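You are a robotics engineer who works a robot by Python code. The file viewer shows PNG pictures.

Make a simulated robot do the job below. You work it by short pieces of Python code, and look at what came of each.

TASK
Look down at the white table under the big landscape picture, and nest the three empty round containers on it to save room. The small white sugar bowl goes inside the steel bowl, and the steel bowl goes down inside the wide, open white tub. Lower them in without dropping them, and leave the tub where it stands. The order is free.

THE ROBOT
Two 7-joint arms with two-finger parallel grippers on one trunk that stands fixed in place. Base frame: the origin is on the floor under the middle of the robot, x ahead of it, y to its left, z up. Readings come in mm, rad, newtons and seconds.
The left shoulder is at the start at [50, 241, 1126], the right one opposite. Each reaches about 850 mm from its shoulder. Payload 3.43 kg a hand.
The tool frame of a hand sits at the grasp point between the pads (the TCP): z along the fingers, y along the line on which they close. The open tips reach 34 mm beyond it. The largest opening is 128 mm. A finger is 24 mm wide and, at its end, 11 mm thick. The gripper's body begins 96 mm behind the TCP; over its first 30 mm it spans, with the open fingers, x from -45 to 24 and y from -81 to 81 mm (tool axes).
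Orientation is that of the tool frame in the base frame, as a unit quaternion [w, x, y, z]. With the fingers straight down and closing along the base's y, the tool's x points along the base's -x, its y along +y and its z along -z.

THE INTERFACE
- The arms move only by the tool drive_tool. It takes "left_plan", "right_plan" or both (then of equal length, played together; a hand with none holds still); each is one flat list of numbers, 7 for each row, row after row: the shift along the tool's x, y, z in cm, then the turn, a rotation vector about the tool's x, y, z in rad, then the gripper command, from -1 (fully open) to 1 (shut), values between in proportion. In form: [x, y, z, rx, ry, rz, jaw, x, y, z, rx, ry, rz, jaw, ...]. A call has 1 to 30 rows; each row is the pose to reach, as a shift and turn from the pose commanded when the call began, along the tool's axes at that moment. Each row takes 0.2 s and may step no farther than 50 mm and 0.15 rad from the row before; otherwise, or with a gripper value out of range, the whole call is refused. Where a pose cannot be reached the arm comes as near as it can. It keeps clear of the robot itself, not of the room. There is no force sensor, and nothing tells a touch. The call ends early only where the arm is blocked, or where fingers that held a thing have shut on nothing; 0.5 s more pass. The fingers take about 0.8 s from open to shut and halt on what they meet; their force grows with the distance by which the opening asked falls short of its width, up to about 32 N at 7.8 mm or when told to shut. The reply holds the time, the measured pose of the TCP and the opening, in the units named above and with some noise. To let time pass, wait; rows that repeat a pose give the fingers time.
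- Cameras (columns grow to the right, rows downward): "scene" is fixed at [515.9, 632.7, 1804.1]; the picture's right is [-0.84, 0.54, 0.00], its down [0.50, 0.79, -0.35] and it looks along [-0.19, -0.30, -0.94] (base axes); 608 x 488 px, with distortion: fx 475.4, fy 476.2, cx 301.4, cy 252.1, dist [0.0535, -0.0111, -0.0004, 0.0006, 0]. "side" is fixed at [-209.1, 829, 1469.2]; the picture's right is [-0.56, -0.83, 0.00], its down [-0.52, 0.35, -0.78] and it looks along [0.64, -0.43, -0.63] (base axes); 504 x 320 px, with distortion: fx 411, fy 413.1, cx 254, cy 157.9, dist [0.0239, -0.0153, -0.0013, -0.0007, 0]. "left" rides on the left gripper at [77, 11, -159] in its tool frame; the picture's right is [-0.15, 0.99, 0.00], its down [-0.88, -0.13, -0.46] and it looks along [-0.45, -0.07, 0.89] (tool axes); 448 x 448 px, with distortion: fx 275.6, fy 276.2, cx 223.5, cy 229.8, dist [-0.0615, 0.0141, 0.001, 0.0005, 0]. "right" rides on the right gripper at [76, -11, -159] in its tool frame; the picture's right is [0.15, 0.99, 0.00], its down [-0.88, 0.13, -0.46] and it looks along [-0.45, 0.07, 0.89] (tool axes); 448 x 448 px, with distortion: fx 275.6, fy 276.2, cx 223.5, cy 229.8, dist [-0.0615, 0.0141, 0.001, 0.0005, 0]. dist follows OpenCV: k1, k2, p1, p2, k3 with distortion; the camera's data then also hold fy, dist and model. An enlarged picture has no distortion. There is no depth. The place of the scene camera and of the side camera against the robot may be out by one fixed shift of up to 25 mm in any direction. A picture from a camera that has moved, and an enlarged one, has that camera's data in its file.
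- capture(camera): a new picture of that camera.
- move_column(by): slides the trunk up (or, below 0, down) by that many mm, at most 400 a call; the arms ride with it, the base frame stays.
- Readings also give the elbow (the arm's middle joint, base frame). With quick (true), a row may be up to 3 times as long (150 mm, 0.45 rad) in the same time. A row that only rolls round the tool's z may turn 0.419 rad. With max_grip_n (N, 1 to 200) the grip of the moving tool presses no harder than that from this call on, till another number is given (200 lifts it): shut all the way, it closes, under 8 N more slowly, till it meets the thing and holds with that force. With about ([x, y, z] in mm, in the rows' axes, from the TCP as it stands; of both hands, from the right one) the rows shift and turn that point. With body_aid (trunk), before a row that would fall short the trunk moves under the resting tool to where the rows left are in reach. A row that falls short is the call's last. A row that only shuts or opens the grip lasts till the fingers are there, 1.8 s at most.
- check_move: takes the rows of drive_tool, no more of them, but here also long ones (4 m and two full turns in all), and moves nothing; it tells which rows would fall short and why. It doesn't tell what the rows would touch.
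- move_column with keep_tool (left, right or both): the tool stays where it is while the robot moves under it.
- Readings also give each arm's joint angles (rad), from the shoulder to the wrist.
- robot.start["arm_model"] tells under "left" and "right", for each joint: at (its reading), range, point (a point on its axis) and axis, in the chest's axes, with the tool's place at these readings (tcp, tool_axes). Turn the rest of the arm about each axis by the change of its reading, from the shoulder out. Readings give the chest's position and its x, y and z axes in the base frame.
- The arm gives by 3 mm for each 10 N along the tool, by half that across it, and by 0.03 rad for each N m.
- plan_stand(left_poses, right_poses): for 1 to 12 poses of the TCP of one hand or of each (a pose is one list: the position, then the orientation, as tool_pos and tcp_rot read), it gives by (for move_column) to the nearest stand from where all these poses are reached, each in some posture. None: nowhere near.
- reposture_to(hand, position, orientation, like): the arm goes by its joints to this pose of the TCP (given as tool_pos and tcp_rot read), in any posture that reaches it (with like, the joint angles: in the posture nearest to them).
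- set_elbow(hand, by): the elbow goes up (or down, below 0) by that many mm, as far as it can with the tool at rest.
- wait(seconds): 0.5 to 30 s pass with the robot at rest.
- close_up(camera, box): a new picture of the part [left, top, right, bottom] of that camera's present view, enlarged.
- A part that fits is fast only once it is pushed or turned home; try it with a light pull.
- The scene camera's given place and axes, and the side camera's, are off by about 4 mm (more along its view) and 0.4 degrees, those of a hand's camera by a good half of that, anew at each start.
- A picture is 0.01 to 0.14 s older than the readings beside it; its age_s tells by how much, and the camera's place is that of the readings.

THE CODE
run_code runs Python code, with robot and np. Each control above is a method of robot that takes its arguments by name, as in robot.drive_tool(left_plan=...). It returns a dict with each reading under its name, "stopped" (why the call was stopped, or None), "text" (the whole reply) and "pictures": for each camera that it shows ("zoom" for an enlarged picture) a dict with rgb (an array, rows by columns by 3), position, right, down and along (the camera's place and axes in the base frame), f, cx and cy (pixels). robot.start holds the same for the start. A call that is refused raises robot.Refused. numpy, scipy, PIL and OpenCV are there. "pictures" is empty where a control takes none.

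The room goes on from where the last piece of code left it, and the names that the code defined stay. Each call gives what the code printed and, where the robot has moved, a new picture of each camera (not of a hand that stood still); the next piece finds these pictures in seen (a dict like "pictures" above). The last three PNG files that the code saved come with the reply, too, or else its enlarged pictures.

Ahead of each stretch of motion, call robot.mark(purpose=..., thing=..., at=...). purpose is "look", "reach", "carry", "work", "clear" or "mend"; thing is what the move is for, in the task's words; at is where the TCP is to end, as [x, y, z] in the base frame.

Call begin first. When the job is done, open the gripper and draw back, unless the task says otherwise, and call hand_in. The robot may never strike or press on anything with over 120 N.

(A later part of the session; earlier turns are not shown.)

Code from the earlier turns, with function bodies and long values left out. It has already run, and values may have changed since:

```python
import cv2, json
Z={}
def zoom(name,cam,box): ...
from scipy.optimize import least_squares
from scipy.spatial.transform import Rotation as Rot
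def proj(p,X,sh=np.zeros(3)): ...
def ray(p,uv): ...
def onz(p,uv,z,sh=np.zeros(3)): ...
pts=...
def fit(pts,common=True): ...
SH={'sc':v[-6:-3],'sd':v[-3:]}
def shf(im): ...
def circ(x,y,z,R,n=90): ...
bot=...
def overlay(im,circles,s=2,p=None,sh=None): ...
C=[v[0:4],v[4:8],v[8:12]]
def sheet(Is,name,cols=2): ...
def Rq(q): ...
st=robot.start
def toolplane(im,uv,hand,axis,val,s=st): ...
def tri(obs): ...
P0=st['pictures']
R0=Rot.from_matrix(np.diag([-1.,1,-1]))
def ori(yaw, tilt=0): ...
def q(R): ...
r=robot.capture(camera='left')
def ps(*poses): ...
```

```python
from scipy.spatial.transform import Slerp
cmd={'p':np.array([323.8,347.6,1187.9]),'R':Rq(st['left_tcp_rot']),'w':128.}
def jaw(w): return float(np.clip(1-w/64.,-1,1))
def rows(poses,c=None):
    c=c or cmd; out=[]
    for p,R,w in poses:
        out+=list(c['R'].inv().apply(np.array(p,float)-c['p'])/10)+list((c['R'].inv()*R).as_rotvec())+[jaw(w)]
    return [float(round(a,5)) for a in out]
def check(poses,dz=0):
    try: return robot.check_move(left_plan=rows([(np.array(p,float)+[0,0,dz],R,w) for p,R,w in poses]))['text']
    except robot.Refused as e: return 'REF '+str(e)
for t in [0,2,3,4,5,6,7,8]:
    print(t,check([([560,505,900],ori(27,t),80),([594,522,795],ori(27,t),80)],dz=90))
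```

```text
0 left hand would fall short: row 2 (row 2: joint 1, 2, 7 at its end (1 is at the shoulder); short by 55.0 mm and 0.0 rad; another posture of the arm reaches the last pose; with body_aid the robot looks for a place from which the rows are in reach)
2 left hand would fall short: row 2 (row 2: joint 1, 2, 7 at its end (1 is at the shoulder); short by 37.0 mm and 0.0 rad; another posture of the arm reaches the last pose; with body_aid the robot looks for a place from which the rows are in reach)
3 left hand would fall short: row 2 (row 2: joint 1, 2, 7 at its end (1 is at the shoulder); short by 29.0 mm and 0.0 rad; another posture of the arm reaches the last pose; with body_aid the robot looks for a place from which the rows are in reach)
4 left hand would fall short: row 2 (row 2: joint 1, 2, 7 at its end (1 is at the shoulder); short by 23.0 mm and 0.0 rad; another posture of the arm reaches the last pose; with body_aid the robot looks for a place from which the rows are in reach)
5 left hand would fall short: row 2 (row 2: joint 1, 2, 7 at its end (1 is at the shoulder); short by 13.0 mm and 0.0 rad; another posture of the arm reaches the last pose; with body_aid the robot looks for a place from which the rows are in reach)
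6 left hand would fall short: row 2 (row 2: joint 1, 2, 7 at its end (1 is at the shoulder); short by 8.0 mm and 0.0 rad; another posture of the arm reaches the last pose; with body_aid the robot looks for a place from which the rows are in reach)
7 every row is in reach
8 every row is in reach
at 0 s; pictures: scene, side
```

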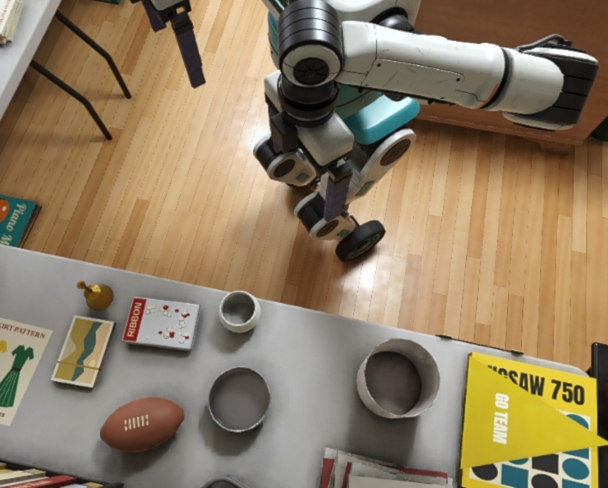

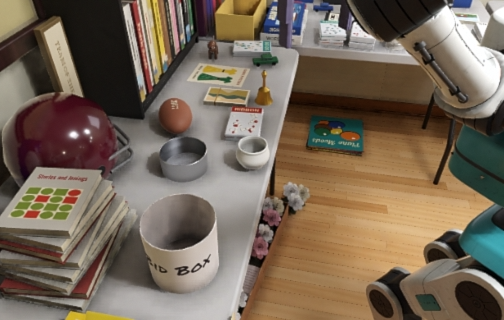

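```python
AM=st['arm_model']['left']
def fk(qq):
    Rm=np.eye(3); t=np.zeros(3); ptsj=[]
    for i in range(7):
        a=np.array(AM['axis'][i]); a/=np.linalg.norm(a); p=np.array(AM['point'][i])
        ptsj.append(Rm@p+t)
        Ri=Rot.from_rotvec(a*(qq[i]-AM['at'][i])).as_matrix()
        t=Rm@(p-Ri@p)+t; Rm=Rm@Ri
    return Rm@np.array(AM['tcp'])+t, Rm@np.array(AM['tool_axes']).T, np.array(ptsj)
for e in [0.035,0.1,0.2,0.3,0.4,0.5,0.6,0.7,0.8,0.9,1.0]:
    qq=list(AM['at']); qq[3]=e; P=fk(qq)[2]; print(e,np.linalg.norm(P[5]-P[1]).round(1),end='; ')
print()
def ori2(yaw,tilt,az=27):
    ax=np.array([np.sin(np.radians(az)),-np.cos(np.radians(az)),0])
    return Rot.from_rotvec(ax*np.radians(tilt))*ori(yaw)
for yw in [35,45,60,90]:
  for t in [0,2,3,4,5,6]:
    print(yw,t,check([([560,505,900],ori2(yw,t),80),([594,522,795],ori2(yw,t),80)],dz=90)[:130])
```

```text
0.035 610.6; 0.1 611.3; 0.2 611.0; 0.3 609.2; 0.4 605.8; 0.5 601.0; 0.6 594.6; 0.7 586.8; 0.8 577.5; 0.9 566.7; 1.0 554.6; 
35 0 left hand would fall short: row 2 (row 2: joint 1, 2 at its end (1 is at the shoulder); short by 55.0 mm and 0.0 rad; another post
35 2 left hand would fall short: row 2 (row 2: joint 1, 2 at its end (1 is at the shoulder); short by 37.0 mm and 0.0 rad; another post
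35 3 left hand would fall short: row 2 (row 2: joint 1, 2 at its end (1 is at the shoulder); short by 29.0 mm and 0.0 rad; another post
35 4 left hand would fall short: row 2 (row 2: joint 1, 2 at its end (1 is at the shoulder); short by 23.0 mm and 0.0 rad; another post
35 5 left hand would fall short: row 2 (row 2: joint 1, 2 at its end (1 is at the shoulder); short by 13.0 mm and 0.0 rad; another post
35 6 left hand would fall short: row 2 (row 2: joint 1, 2 at its end (1 is at the shoulder); short by 8.0 mm and 0.0 rad; another postu
45 0 left hand would fall short: row 2 (row 2: joint 1, 2 at its end (1 is at the shoulder); short by 55.0 mm and 0.0 rad; another post
45 2 left hand would fall short: row 2 (row 2: joint 1, 2 at its end (1 is at the shoulder); short by 37.0 mm and 0.0 rad; another post
45 3 left hand would fall short: row 2 (row 2: joint 1, 2 at its end (1 is at the shoulder); short by 29.0 mm and 0.0 rad; another post
45 4 left hand would fall short: row 2 (row 2: joint 1, 2 at its end (1 is at the shoulder); short by 23.0 mm and 0.0 rad; another post
45 5 left hand would fall short: row 2 (row 2: joint 1, 2 at its end (1 is at the shoulder); short by 13.0 mm and 0.0 rad; another post
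45 6 left hand would fall short: row 2 (row 2: joint 1, 2 at its end (1 is at the shoulder); short by 8.0 mm and 0.0 rad; another postu
60 0 left hand would fall short: row 2 (row 2: joint 1, 2 at its end (1 is at the shoulder); short by 55.0 mm and 0.0 rad; another post
60 2 left hand would fall short: row 2 (row 2: joint 1, 2 at its end (1 is at the shoulder); short by 37.0 mm and 0.0 rad; another post
60 3 left hand would fall short: row 2 (row 2: joint 1, 2 at its end (1 is at the shoulder); short by 29.0 mm and 0.0 rad; another post
60 4 left hand would fall short: row 2 (row 2: joint 1, 2 at its end (1 is at the shoulder); short by 23.0 mm and 0.0 rad; another post
60 5 left hand would fall short: row 2 (row 2: joint 1, 2 at its end (1 is at the shoulder); short by 13.0 mm and 0.0 rad; another post
60 6 left hand would fall short: row 2 (row 2: joint 1, 2 at its end (1 is at the shoulder); short by 7.0 mm and 0.0 rad; another postu
90 0 left hand would fall short: row 2 (row 2: joint 1, 2 at its end (1 is at the shoulder); short by 50.0 mm and 0.0 rad; another post
90 2 left hand would fall short: row 2 (row 2: joint 1, 2 at its end (1 is at the shoulder); short by 34.0 mm and 0.0 rad; another post
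90 3 left hand would fall short: row 2 (row 2: joint 1, 2 at its end (1 is at the shoulder); short by 26.0 mm and 0.0 rad; another post
90 4 left hand would fall short: row 2 (row 2: joint 1, 2 at its end (1 is at the shoulder); short by 21.0 mm and 0.0 rad; another post
90 5 left hand would fall short: row 2 (row 2: joint 1, 2 at its end (1 is at the shoulder); short by 14.0 mm and 0.0 rad; another post
90 6 left hand would fall short: row 2 (row 2: joint 1, 2 at its end (1 is at the shoulder); short by 10.0 mm and 0.0 rad; another post
at 0 s; pictures: scene, side
```

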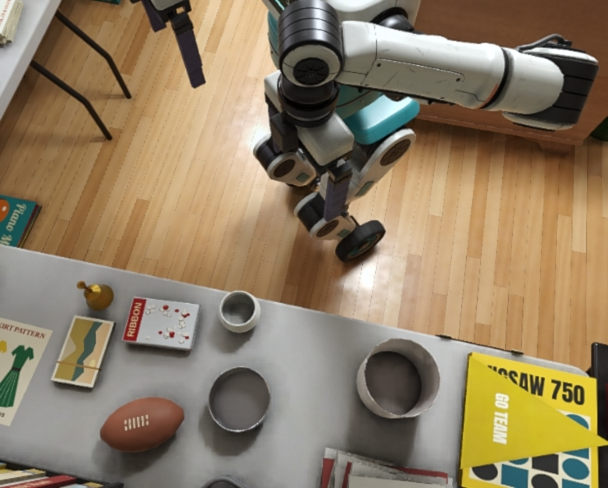

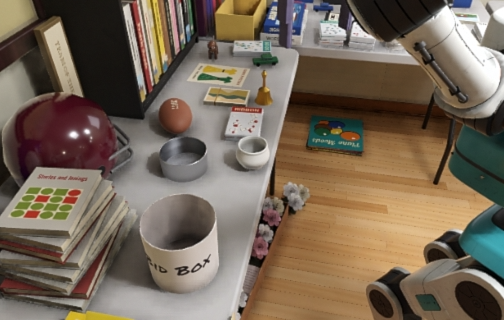

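```python
for dz in [100,130,160,190]:
  for t in [5,6,7]:
    seq=[([585,517,870],ori2(32,t),80),([594,522,795],ori2(32,t),80),([594,522,830],ori2(32,t),80),([520,540,950],ori2(35,t),80),([311,663,960],ori(45,4),80),([311,663,800],ori(45,4),80),([311,663,940],ori(45,2),80),([505,365,900],ori(35),80),([505,365,805],ori(35),80),([480,400,960],ori(35),80),([311,663,970],ori(45),80),([311,663,810],ori(45),80)]
    print(dz,t,check(seq,dz=dz)[:250])
```

```text
100 5 left hand would fall short: row 2 (row 2: joint 1, 2 at its end (1 is at the shoulder); short by 17.0 mm and 0.0 rad; another posture of the arm reaches the last pose; with body_aid the robot looks for a place from which the rows are in reach)
100 6 left hand would fall short: row 2 (row 2: joint 1, 2 at its end (1 is at the shoulder); short by 5.0 mm and 0.0 rad; another posture of the arm reaches the last pose; with body_aid the robot looks for a place from which the rows are in reach)
100 7 every row is in reach
130 5 every row is in reach
130 6 every row is in reach
130 7 every row is in reach
160 5 every row is in reach
160 6 every row is in reach
160 7 every row is in reach
190 5 every row is in reach
190 6 every row is in reach
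190 7 every row is in reach
at 0 s; pictures: scene, side
```

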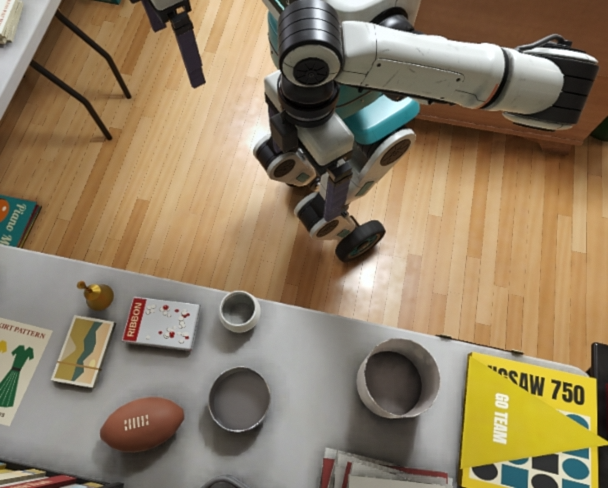

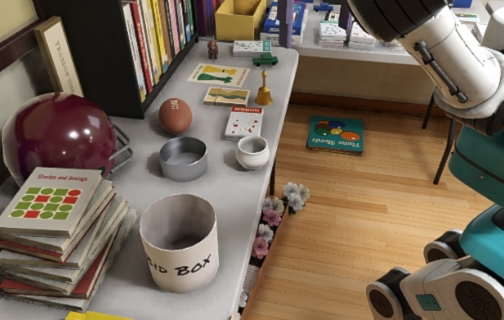

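```python
def path(wps,R1,w1,n,prof='cos',rot_span=(0,1),jaw_span=(0,1),blend=40):
    """smooth path from cmd through waypoints with rounded corners"""
    P=[cmd['p']]+[np.array(w,float) for w in wps]
    D=[P[0]]
    for i in range(1,len(P)-1):
        a,b,c=P[i-1],P[i],P[i+1]
        la,lc=np.linalg.norm(a-b),np.linalg.norm(c-b)
        s=b+(a-b)/la*min(blend,la*(.9 if i==1 else .5)); e=b+(c-b)/lc*min(blend,lc*(.9 if i==len(P)-2 else .5))
        for t in np.linspace(0,1,20): D.append((1-t)**2*s+2*t*(1-t)*b+t*t*e)
    D.append(P[-1]); D=np.array(D)
    L=np.r_[0,np.cumsum(np.linalg.norm(np.diff(D,axis=0),axis=1))]
    sl=Slerp([0,1],Rot.concatenate([cmd['R'],R1])); out=[]
    for k in range(1,n+1):
        t=k/n; u=(1-np.cos(np.pi*t))/2 if prof=='cos' else prof(t)
        p=np.array([np.interp(u*L[-1],L,D[:,j]) for j in range(3)])
        f=lambda sp: float(np.clip((u-sp[0])/(sp[1]-sp[0]),0,1))
        out.append((p,sl(f(rot_span)),cmd['w']+(w1-cmd['w'])*f(jaw_span)))
    return out
def go(poses,**kw):
    global last
    r=robot.drive_tool(left_plan=rows(poses),**kw); last=r
    p,R,w=poses[-1]
    if r['stopped']: print('STOPPED',r['stopped'])
    cmd.update(p=np.array(p,float),R=R,w=w)
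    print(r['text'])
    print('err',(np.array(r['left_tool_pos'])-cmd['p']).round(1),(Rq(r['left_tcp_rot'])*R.inv()).as_rotvec().round(4))
    return r
Rs=ori(32,5.5)
robot.mark(purpose='reach',thing='steel bowl',at=[594,522,795])
r=robot.move_column(by=-150); print(r['text'])
cmd['p']=cmd['p']+[0,0,-150]
pp=path([[560,501,935],[588,518,870]],Rs,80,16,blend=60)
print(check(pp+[([594,522,795],Rs,80)]))
```

```text
t: 2.4
left_tool_pos: [323.3, 348.2, 1037.4]
left_tcp_rot: [0.001, 0.0, 1.0, 0.0]
left_gripper_width: 128.3
left_joint angles: [-0.026, 2.232, 0.583, 1.77, -0.778, 1.857, -2.609]
left_elbow: [73.6, 476.7, 1175.6]
right_tool_pos: [371.5, 23.1, 1024.9]
right_tcp_rot: [0.001, 0.001, 1.0, 0.0]
right_gripper_width: 128.1
right_joint angles: [2.114, 0.08, -1.316, 1.333, -1.077, 1.95, -1.721]
right_elbow: [312.4, -247.9, 1141.5]
trunk travel left (down, up): [-147.0, 254.0]
chest position: [0.1, 0.2, 976.6]
chest axes: [[1.0, 0.0, 0.0], [0.0, 1.0, 0.0], [0.0, 0.0, 1.0]]
every row is in reach
at 2 s; pictures: scene, right, left, side
```

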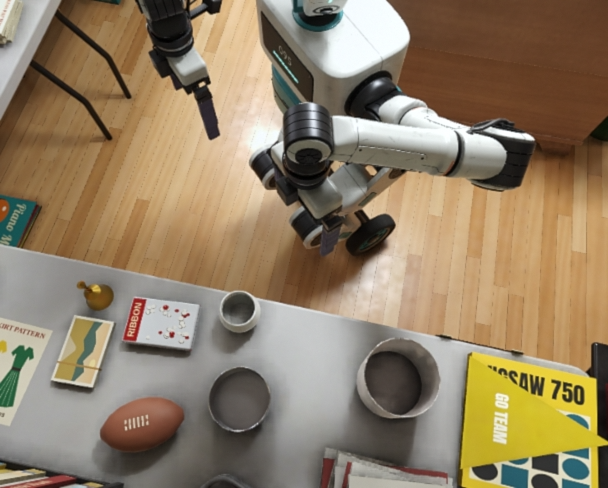

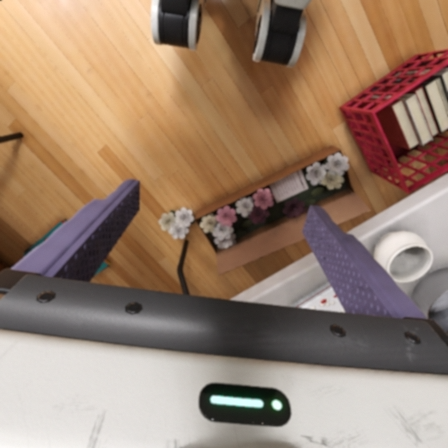

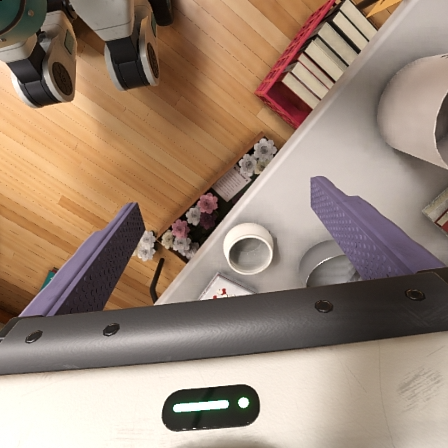

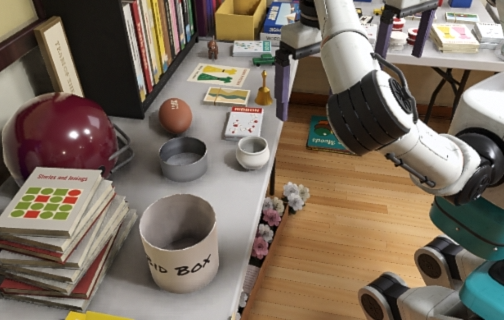

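```python
def zoom(name,cam,box):
    p=robot.close_up(camera=cam,box=box)['pictures']['zoom']; Z[name]=p; return p
zoom('l3','left',[208,210,288,290]); zoom('l4','left',[328,50,448,170]); zoom('r2','right',[365,220,445,300]); zoom('sd4','side',[230,0,360,130])
S1=r
go(pp)
zoom('l5','left',[120,70,340,290]); zoom('sd5','side',[100,40,300,190])
sheet([overlay(i,C,1.5) for i in ['l3','l4','r2']],'o1.png',3)
sheet([overlay(i,C,2) for i in ['l5','sd5']],'o2.png',2)
```

```text
t: 6.0
left_tool_pos: [587.9, 518.1, 870.0]
left_tcp_rot: [0.044, -0.275, 0.96, 0.013]
left_gripper_width: 80.3
left_joint angles: [-1.079, 2.501, 0.628, 0.565, -0.873, 1.51, -2.836]
left_elbow: [282.5, 417.1, 1083.9]
right_tool_pos: [371.7, 22.8, 1024.5]
right_tcp_rot: [0.001, 0.001, 1.0, 0.0]
right_gripper_width: 128.1
right_joint angles: [2.112, 0.082, -1.316, 1.337, -1.077, 1.95, -1.719]
right_elbow: [312.4, -247.9, 1141.5]
left joints allow a turn about the tool's z of: [0.175, -5.76]
trunk travel left (down, up): [-147.0, 254.0]
chest position: [0.2, 0.2, 977.1]
chest axes: [[1.0, 0.0, -0.0002], [0.0, 1.0, 0.0], [0.0002, 0.0, 1.0]]
err [-0.1  0.1  0. ] [-0.0016  0.0039 -0.0005]
at 6 s; pictures: scene, left, side
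```

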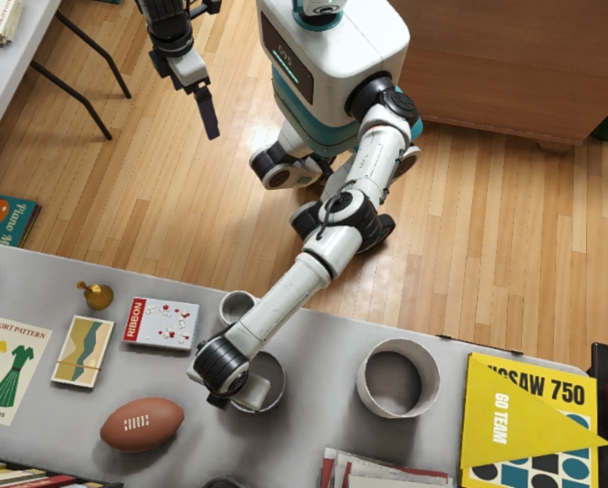

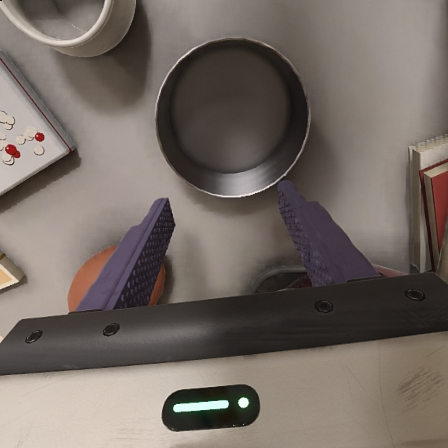

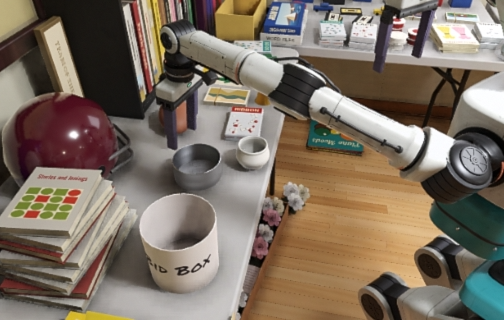

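```python
zoom('l6','left',[138,22,328,212]); zoom('sd6','side',[145,110,285,200]); zoom('sc6','scene',[185,280,345,440]); zoom('sc7','scene',[335,315,465,445]); zoom('sd7','side',[95,185,270,300])
sheet([overlay(i,C,1.5) for i in ['l6','sd6','sc6','sc7']],'o3.png',2)
sheet([overlay(i,C,1.5) for i in ['l3','l4','r2']],'o1.png',3)
```

```text
at 6 s; pictures: o3.png
```

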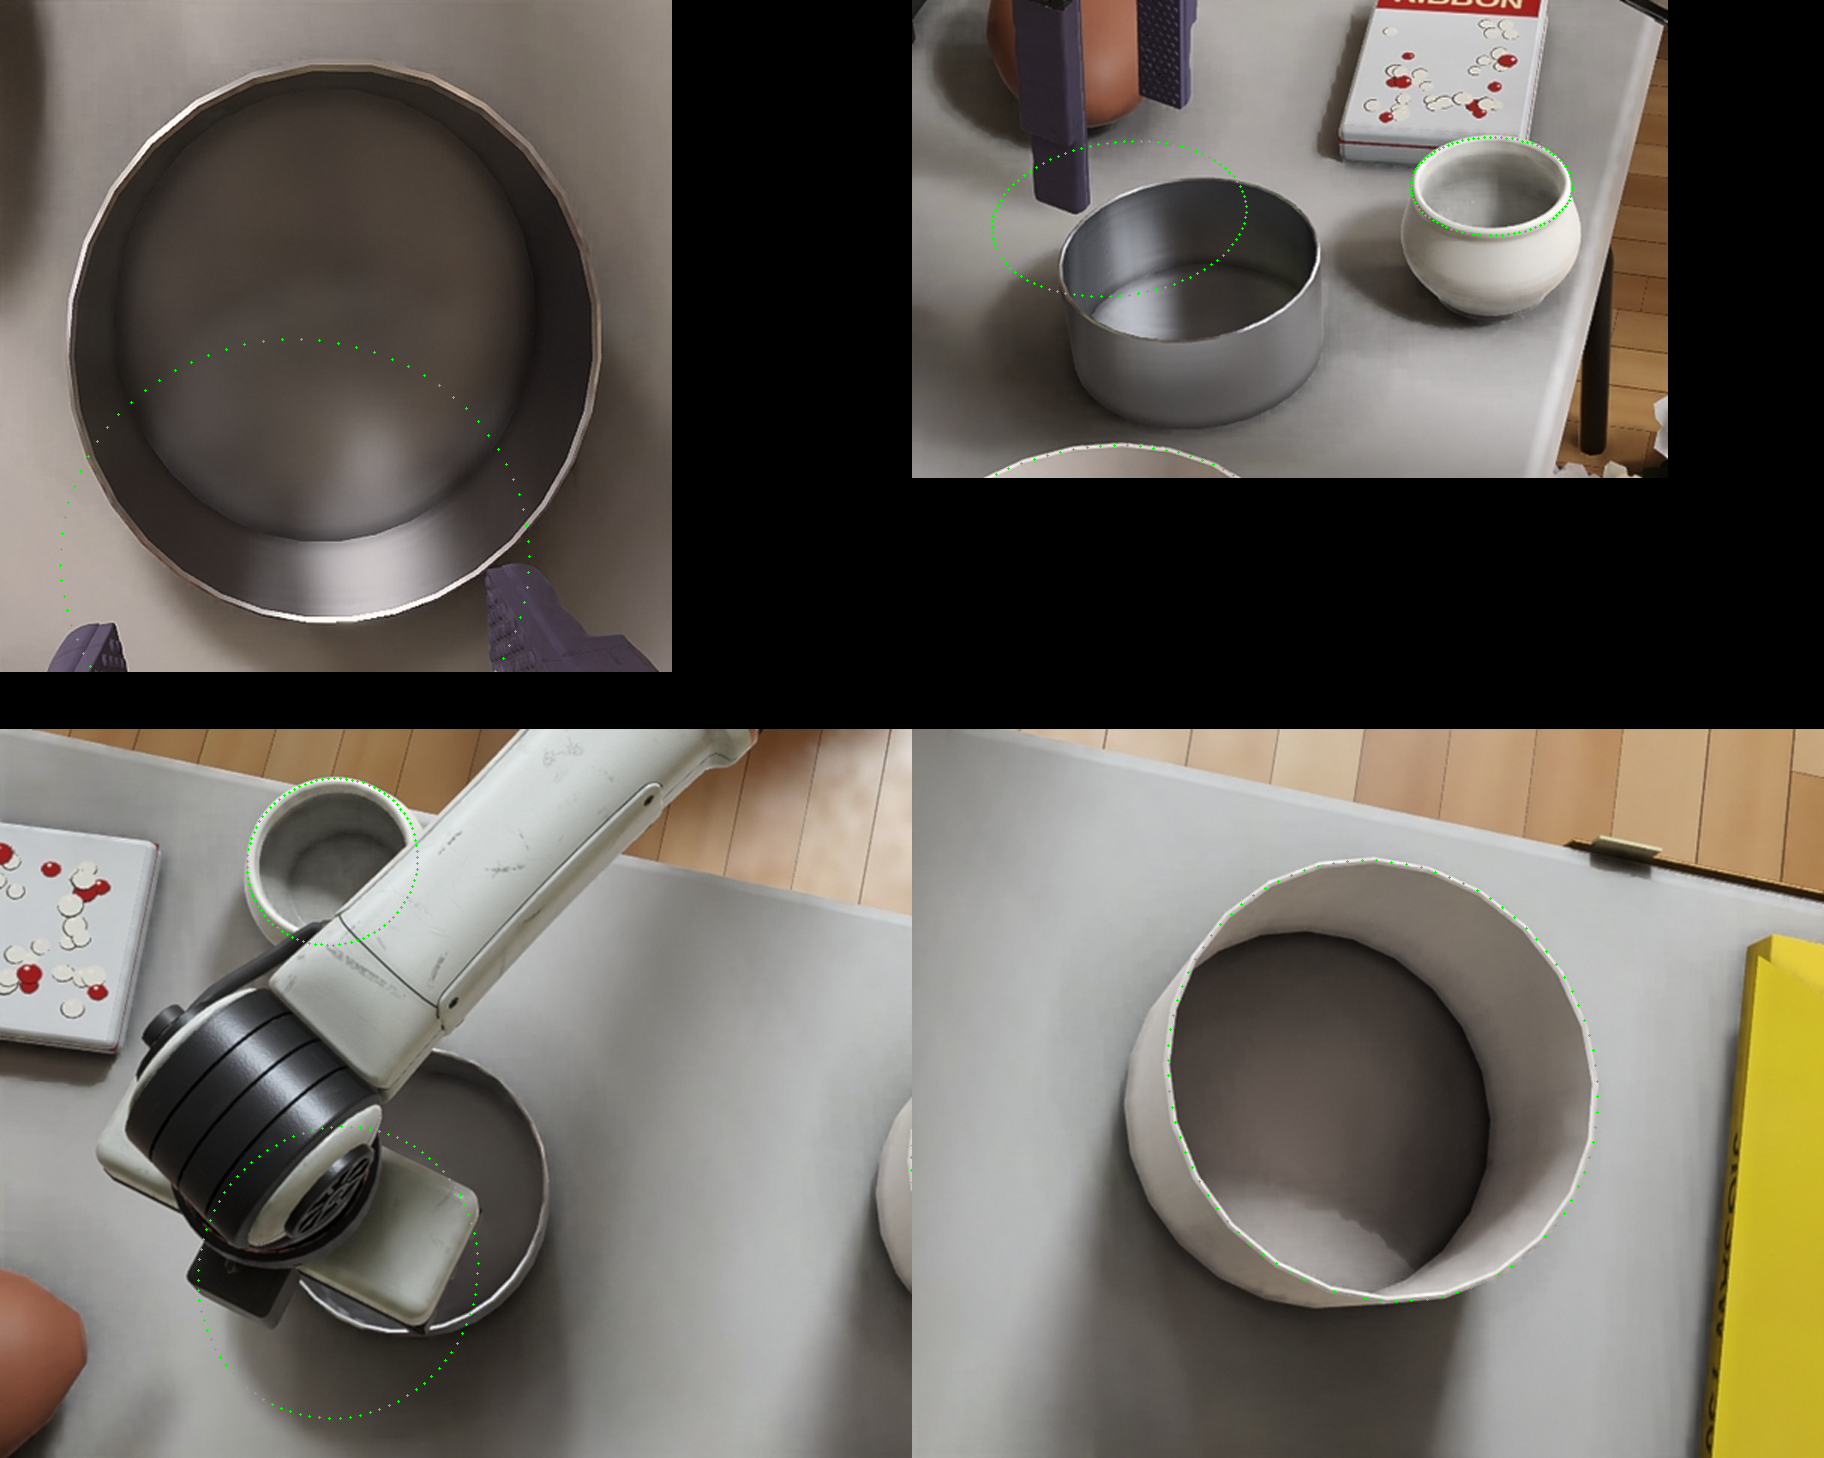

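```python
def sc(l,s=1.5,o=(0,0)): return [((u-o[0]+.5)/s-.5,(w-o[1]+.5)/s-.5) for u,w in l]
pts['steel2']={'l6':sc([(67,345),(335,62),(602,340),(335,624),(150,140),(520,137),(140,540),(525,535)]),
 'sd6':sc([(1059,270),(1200,178),(1321,250),(1180,340),(1100,325),(1280,317)],o=(912,0)),
 'sc6':sc([(550,1185),(440,1049),(510,1087),(510,1287),(410,1335),(330,1311)],o=(0,729))}
v=fit(pts)
SH={'sc':v[-6:-3],'sd':v[-3:]}
CC={n:v[4*i:4*i+4] for i,n in enumerate(pts)}
sheet([overlay(i,list(CC.values()),1.5) for i in ['l3','l4','r2']],'o4.png',3)
zoom('l7','left',[140,150,320,330]); zoom('sd8','side',[150,100,220,155])
sheet([cv2.resize(Z[i]['rgb'],None,fx=2,fy=2,interpolation=cv2.INTER_CUBIC) for i in ['l7','sd8']],'o5.png')
```

```text
sugar [503.7 364.6 803.8  39.3]
steel [592.3 521.5 796.   60.8]
tub [310.8 661.7 875.5  70.8]
steel2 [544.5 509.5 796.8  61.1]
[  5.8  10.2 -13.7   5.8   6.8 -17.7] 1.4046271805727548
[-0.8  1.1  0.9 -1.8  0.1  1.4 -1.4  1.6 -1.1  1.9  0.2 -1.9  1.7 -2.7
 -1.4  2.2 -0.4  1.1  2.6  0.5 -0.   0.1 -2.6  1.1 -0.2 -0.8  0.7  0.1
 -0.2  0.3  2.3  2.  -1.9 -0.4 -1.2 -1.1  2.7 -2.6 -4.1 -3.   1.2  3.8
 -0.6  0.6  0.4  0.5  0.1 -1.1 -0.3  0.2  0.6 -0.5 -0.2  0.2  0.3  1.2
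  0.3  0.3 -0.2  0.3 -1.2  0.5  0.  -0.4 -1.  -0.9  1.1  1.7 -1.3  0.6
  1.7 -1.8  0.2 -0.6  0.3  1.1 -1.7 -0.8  2.4 -2.1 -0.9 -2.2 -0.9  1.6
  2.5 -0.   0.6  0.7  0.3  0.4 -0.8]
at 6 s; pictures: none, as the robot has not moved
```

View /workdir/runs/start0/o5.png

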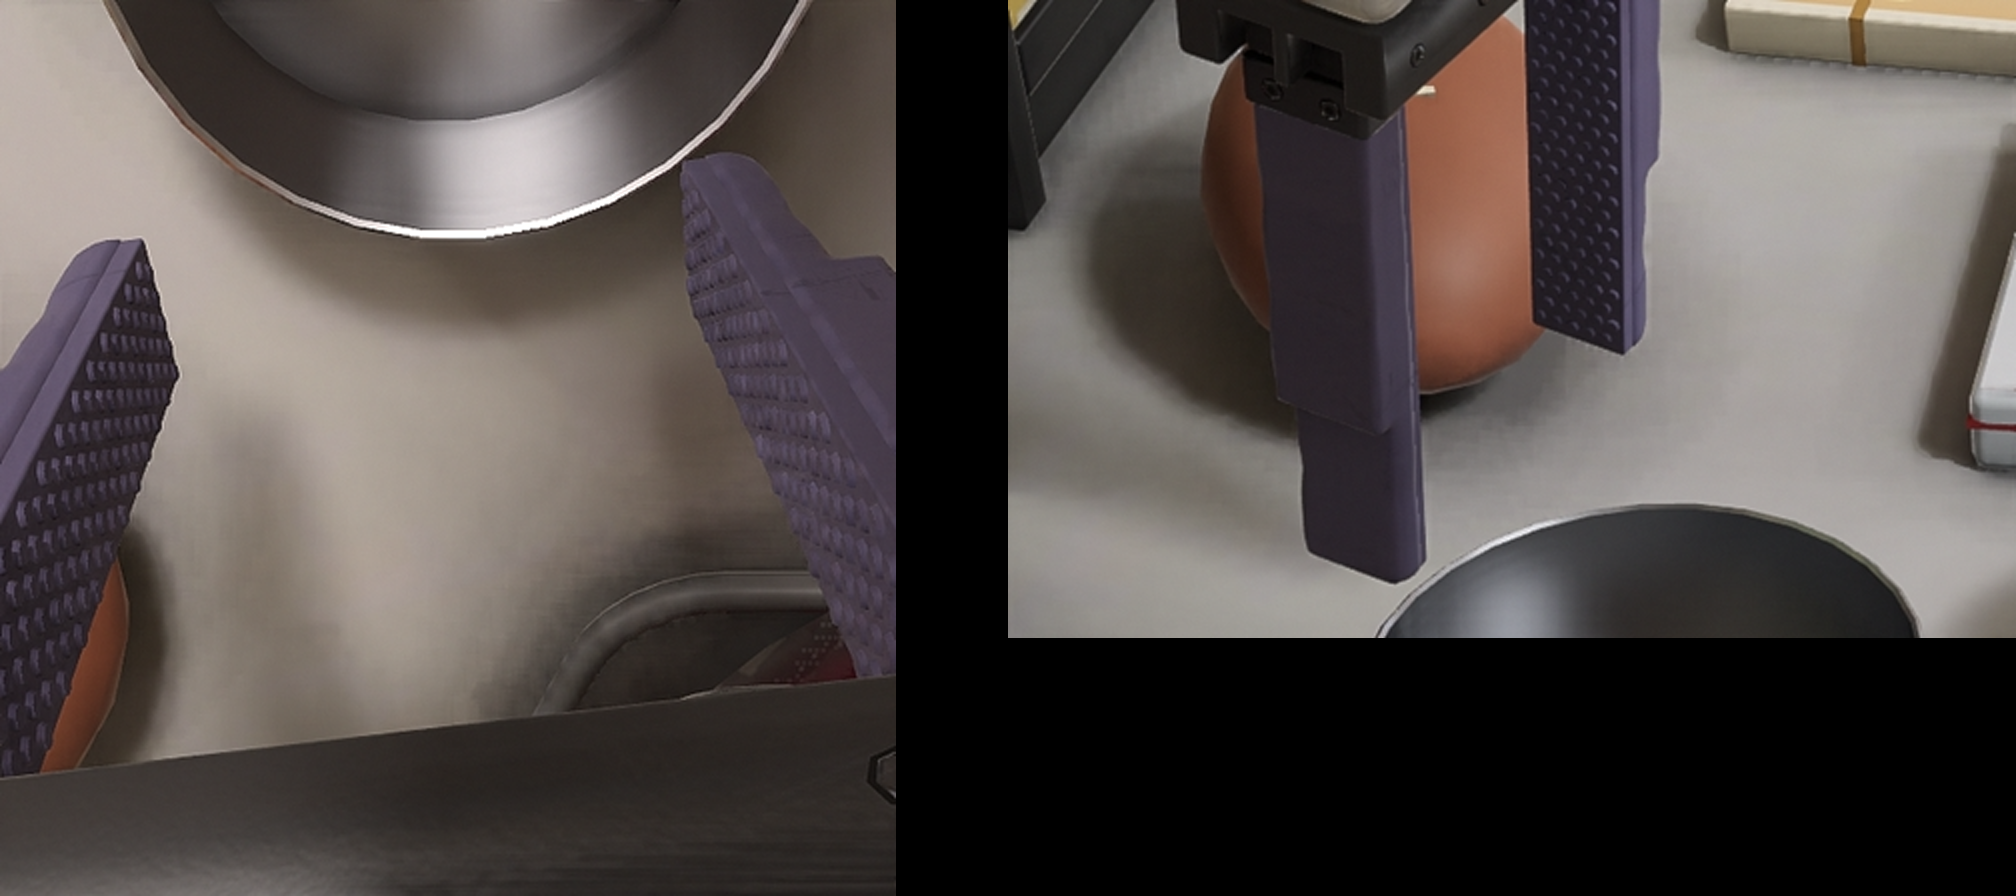

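View /workdir/runs/start0/o4.png

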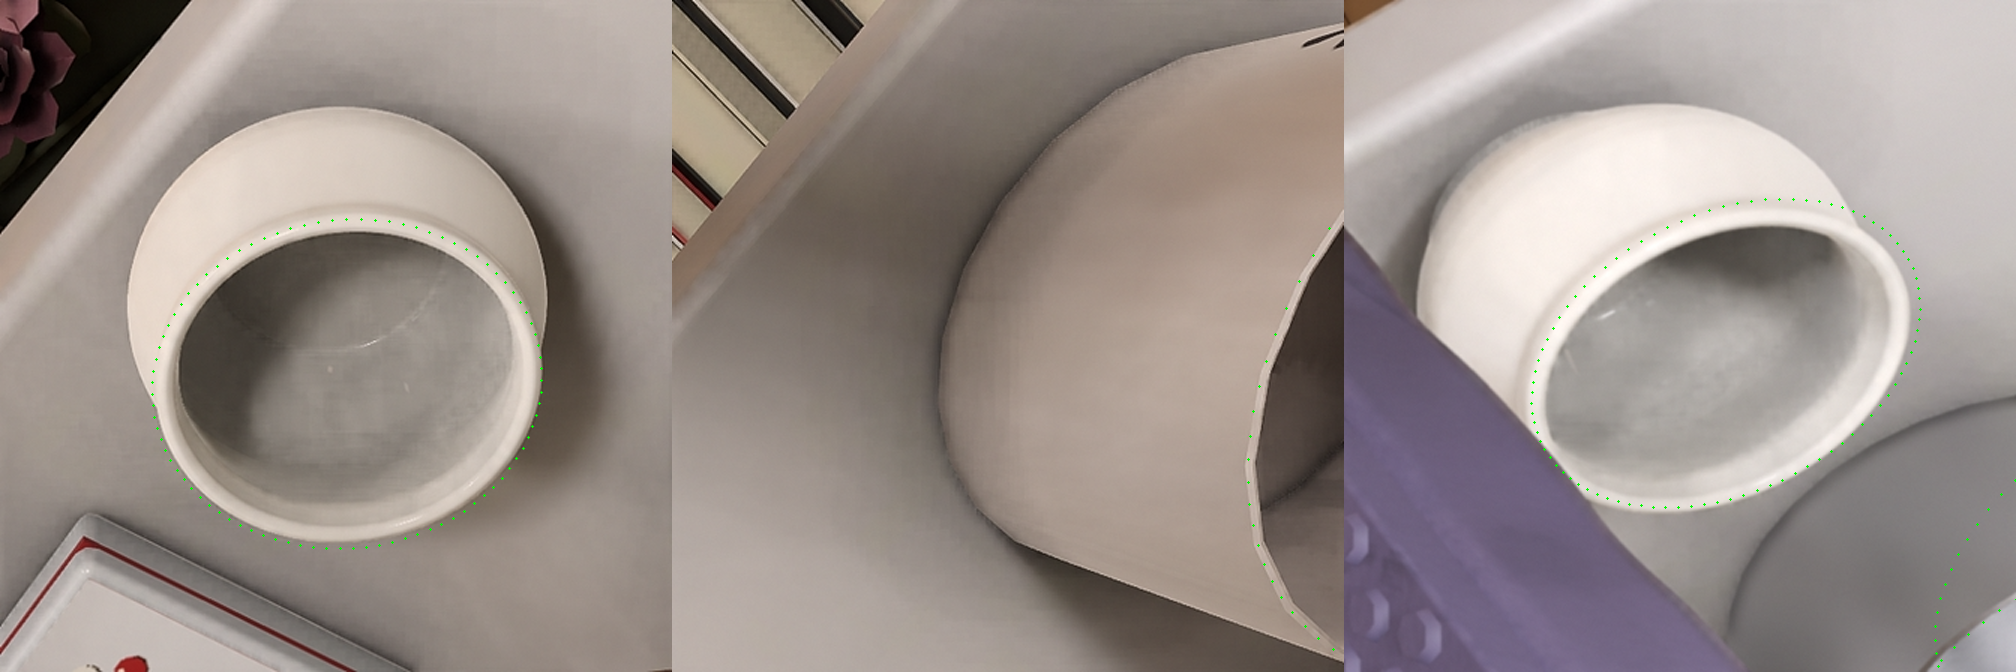

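```python
camof=lambda im:{'f3':'l','f4':'l','f5':'r','f6':'r'}.get(im, im[:2] if im[0]=='s' else im[0])
def corr(p,e):
    A=np.c_[p['right'],p['down'],p['along']]; U,_,Vt=np.linalg.svd(A); A=U@Vt
    B=A@Rot.from_rotvec(e[3:]).as_matrix(); o=dict(p)
    o.update(position=p['position']+A@e[:3],right=B[:,0],down=B[:,1],along=B[:,2]); return o
S2=last
tips=[('l7',S2,'left',sc([(140,240),(179,375),(683,162),(687,288)],2),[(1,-1),(-1,-1),(1,1),(-1,1)]),
('sd8',S2,'left',sc([(1533,322),(1625,353),(1426,560)],2,(1008,0)),[(-1,-1),(1,-1),(1,1)]),
('f4',st,'left',[(56,86),(57,168)],[(1,1),(-1,1)]),('f3',st,'left',[(345,85),(365,148)],[(1,-1),(-1,-1)]),
('f5',st,'right',[(393,65),(395,140)],[(1,-1),(-1,-1)]),('f6',st,'right',[(60,50),(33,118)],[(1,1),(-1,1)])]
pts['sugar']['l3']=sc([(156,385),(350,206),(541,370),(340,541)])
pts['sugar']['r2']=sc([(1528,410),(1780,208),(1911,300),(1660,513)],o=(1344,0))
pts['tub']['l4']=sc([(1246,462),(1262,362),(1298,275),(1254,545),(1286,613)],o=(672,0))
cams=['l','r','sc','sd']
def bundle():
    global E,CC
    names=list(pts)
    def res(v):
        Es={c:v[6*i:6*i+6] for i,c in enumerate(cams)}; off=v[24]; r=[]
        Zc={}
        def g(im):
            if im not in Zc: Zc[im]=corr(Z[im],Es[camof(im)])
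            return Zc[im]
        for i,n in enumerate(names):
            x,y,z,R=v[25+4*i:29+4*i]
            for im,uv in pts[n].items():
                P=onz(g(im),uv,z); r+=list((np.hypot(P[:,0]-x,P[:,1]-y)-R)/(1.2 if n=='sugar' else .7))
        for im,s,h,uv,sg in tips:
            X=np.array(s[h+'_tool_pos'])+Rq(s[h+'_tcp_rot']).apply([[12*a,b*(s[h+'_gripper_width']/2+off),34] for a,b in sg])
            p=g(im); d=(X-p['position'])@p['along']
            r+=list(((proj(p,X)-np.array(uv))*d[:,None]/p['f']).ravel()/.7)
        for c in cams:
            if len(c)==1: r+=list(Es[c][:3]/2.3)+list(Es[c][3:]/.004)
            else: r+=list(Es[c][3:]/.007)
        s1=g('sc1')['position']-Z['sc1']['position']; s2=g('sd1')['position']-Z['sd1']['position']
        r+=list((s1-s2)/6)+list((s1+s2)/40)+[(off-.7)/.5]
        a=v[25+4*names.index('steel'):][2:4]-v[25+4*names.index('steel2'):][2:4]; r+=list(a/.1)
        return r
    v0=np.r_[np.zeros(25),np.concatenate([CC[n] for n in names])]
    s=least_squares(res,v0,x_scale='jac'); cov=np.sqrt(np.diag(np.linalg.inv(s.jac.T@s.jac)))
    E={c:s.x[6*i:6*i+6] for i,c in enumerate(cams)}
    for i,n in enumerate(names): CC[n]=s.x[25+4*i:29+4*i]; print(n,CC[n].round(1),cov[25+4*i:29+4*i].round(1))
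    for c in cams: print(c,E[c][:3].round(1),E[c][3:].round(4))
    print('off',s.x[24],'rms',np.std(s.fun))
np.set_printoptions(suppress=True)
bundle()
G=lambda im: corr(Z[im],E[camof(im)])
def ov(im,cs,s=1.5): return overlay(im,cs,s,G(im),np.zeros(3))
def fitzR(c,d,z0=740,R=None):
    def res(w):
        r=[]
        for im,uv in d.items():
            P=onz(G(im),uv,w[0]); r+=list(np.hypot(P[:,0]-c[0],P[:,1]-c[1])-w[1])
        if R: r+=[(w[1]-R)*10]
        return r
    s=least_squares(res,[z0,c[3]]); return s.x.round(1),s.fun.round(1)
bot['tub'][1]['l4']=sc([(940,400),(958,275),(1045,148),(1190,56),(1015,540)],o=(672,0))
print('tub foot',fitzR(CC['tub'],bot['tub'][1]))
print('tub floor',fitzR(CC['tub'],{'sc2':[(262,136),(320,152),(370,207),(385,260),(365,325),(205,149)],'l2':[(292,215),(275,145),(260,295),(200,345)],'sd2':[(265,146),(215,163),(300,151)]}))
print('steel floor',fitzR(CC['steel2'],{'l6':sc([(325,541),(118,320),(535,310),(325,88),(180,475)]),'sd6':sc([(1210,263),(1125,283),(1270,280)],o=(912,0))}))
print('steel foot',fitzR(CC['steel2'],{'sd6':sc([(1190,427),(1110,409),(1280,398)],o=(912,0))},R=59))
P=onz(G('l6'),sc([(74,345),(335,70),(594,340),(335,617)]),CC['steel2'][2]); print('steel inner R',np.hypot(*(P[:,:2]-CC['steel2'][:2]).T))
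```

```text
sugar [500.6 365.1 805.4  39.2] [0.7 0.5 1.  0.3]
steel [589.1 522.1 797.1  61. ] [0.7 0.4 0.7 0.2]
tub [309.5 661.4 875.5  70.8] [0.7 0.8 1.  0.2]
steel2 [543.6 508.8 797.1  61. ] [0.5 0.4 0.7 0.2]
l [-1.7  0.9 -0.7] [ 0.0015  0.0033 -0.0025]
r [-1.6 -0.7 -2.9] [ 0.0038  0.0047 -0.0055]
sc [-1.3 15.  11.1] [-0.0001  0.0038  0.0003]
sd [-10.3  13.5  12. ] [ 0.0004  0.0022 -0.0038]
off 0.8370770175478881 rms 1.0800154541784732
tub foot (array([742.6,  69.5]), array([-0.1, -1.2, -1.6, -1.1,  1.7, -0.8, -0. , -0.4, -0.1, -0.4, -0.1,
       -0.3,  1.7,  0.2,  0.1, -0.1,  1.5,  0.7,  0.3, -0.1]))
tub floor (array([745.1,  66.6]), array([ 0.8,  1.3,  0.2,  0.4, -2.3,  0.9,  0.1, -0.6, -0.1, -1.1,  1.3,
       -1.5,  0.7]))
steel floor (array([744.5,  57.8]), array([-0.1, -0.4,  0.8,  1.3, -1.3,  0.9,  1.5, -2.7]))
steel foot (array([742.4,  59. ]), array([ 0.3,  0.8, -1. ,  0. ]))
steel inner R [59.55222724 59.80485008 59.96162674 59.04018671]
at 6 s; pictures: none, as the robot has not moved
```

```python
sx,sy=CC['steel2'][:2]
Rs=ori(35)
robot.mark(purpose='reach',thing='steel bowl',at=[float(sx),float(sy),796.])
pp=path([[sx,sy,856],[sx,sy,796]],Rs,82,9,blend=25)
pp+=[(pp[-1][0],Rs,w) for w in [90,96,103]]
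c=check(pp); print(c)
if c.startswith('every'):
    go(pp)
    zoom('l8','left',[115,105,345,335]); zoom('sd9','side',[145,110,255,200])
    sheet([ov('l8',[CC['steel2']],2),ov('sd9',[CC['steel2']],2)],'g1.png')
```

```text
every row is in reach
t: 18.8
left_tool_pos: [542.0, 508.3, 794.3]
left_tcp_rot: [0.0, -0.301, 0.954, -0.001]
left_gripper_width: 89.8
left_joint angles: [-1.018, 2.347, 0.553, 0.937, -0.899, 1.363, -2.66]
left_elbow: [252.4, 452.6, 1079.0]
right_tool_pos: [371.6, 22.8, 1024.5]
right_tcp_rot: [0.001, 0.001, 1.0, 0.0]
right_gripper_width: 128.1
right_joint angles: [2.112, 0.082, -1.316, 1.337, -1.077, 1.95, -1.719]
right_elbow: [313.5, -244.3, 1141.6]
left joints allow a turn about the tool's z of: [0.349, -5.76]
trunk travel left (down, up): [-147.0, 254.0]
chest position: [0.1, 0.2, 977.1]
chest axes: [[1.0, 0.0, 0.0], [0.0, 1.0, 0.0], [0.0, 0.0, 1.0]]
err [-1.6 -0.5 -1.7] [-0.0019 -0.0006  0.0004]
at 19 s; pictures: scene, left, side
```

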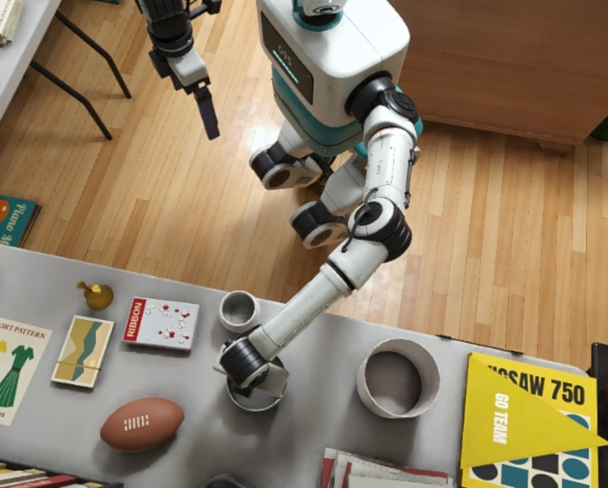

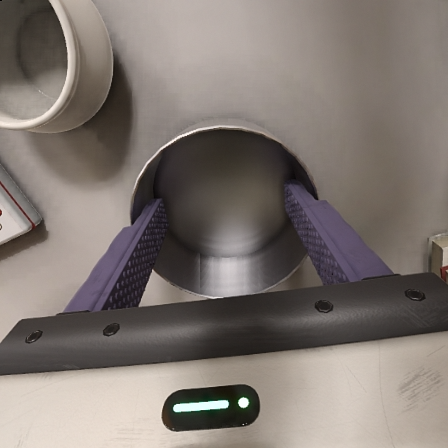

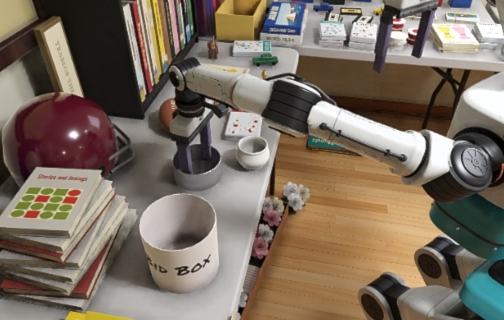

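```python
S3=last
tx,ty=CC['tub'][:2]
robot.mark(purpose='carry',thing='steel bowl',at=[float(tx),float(ty),798.])
go(path([[sx,sy,826]],Rs,103,4))
S4=last
zoom('l9','left',[115,105,345,335]); zoom('sd10','side',[145,110,255,200])
c2=CC['steel2']+np.r_[np.array(S4['left_tool_pos'])-np.array(S3['left_tool_pos']),0]
sheet([ov('l8',[CC['steel2']],1.6),ov('sd9',[CC['steel2']],1.6),ov('l9',[c2],1.6),ov('sd10',[c2],1.6)],'g2.png')
```

```text
t: 20.4
left_tool_pos: [541.6, 507.7, 824.5]
left_tcp_rot: [0.0, -0.301, 0.954, -0.001]
left_gripper_width: 89.8
left_joint angles: [-0.977, 2.363, 0.555, 0.901, -0.89, 1.428, -2.677]
left_elbow: [250.1, 448.0, 1091.2]
right_tool_pos: [371.7, 23.0, 1024.4]
right_tcp_rot: [0.001, 0.001, 1.0, 0.0]
right_gripper_width: 128.1
right_joint angles: [2.112, 0.082, -1.316, 1.337, -1.077, 1.95, -1.719]
right_elbow: [313.5, -244.3, 1141.6]
left joints allow a turn about the tool's z of: [0.349, -5.76]
trunk travel left (down, up): [-147.0, 254.0]
chest position: [0.2, 0.3, 977.1]
chest axes: [[1.0, 0.0, -0.0002], [0.0, 1.0, -0.0001], [0.0002, 0.0001, 1.0]]
err [-2.  -1.1 -1.5] [-0.0019 -0.0006  0.0004]
at 21 s; pictures: scene, left, side, g2.png
```

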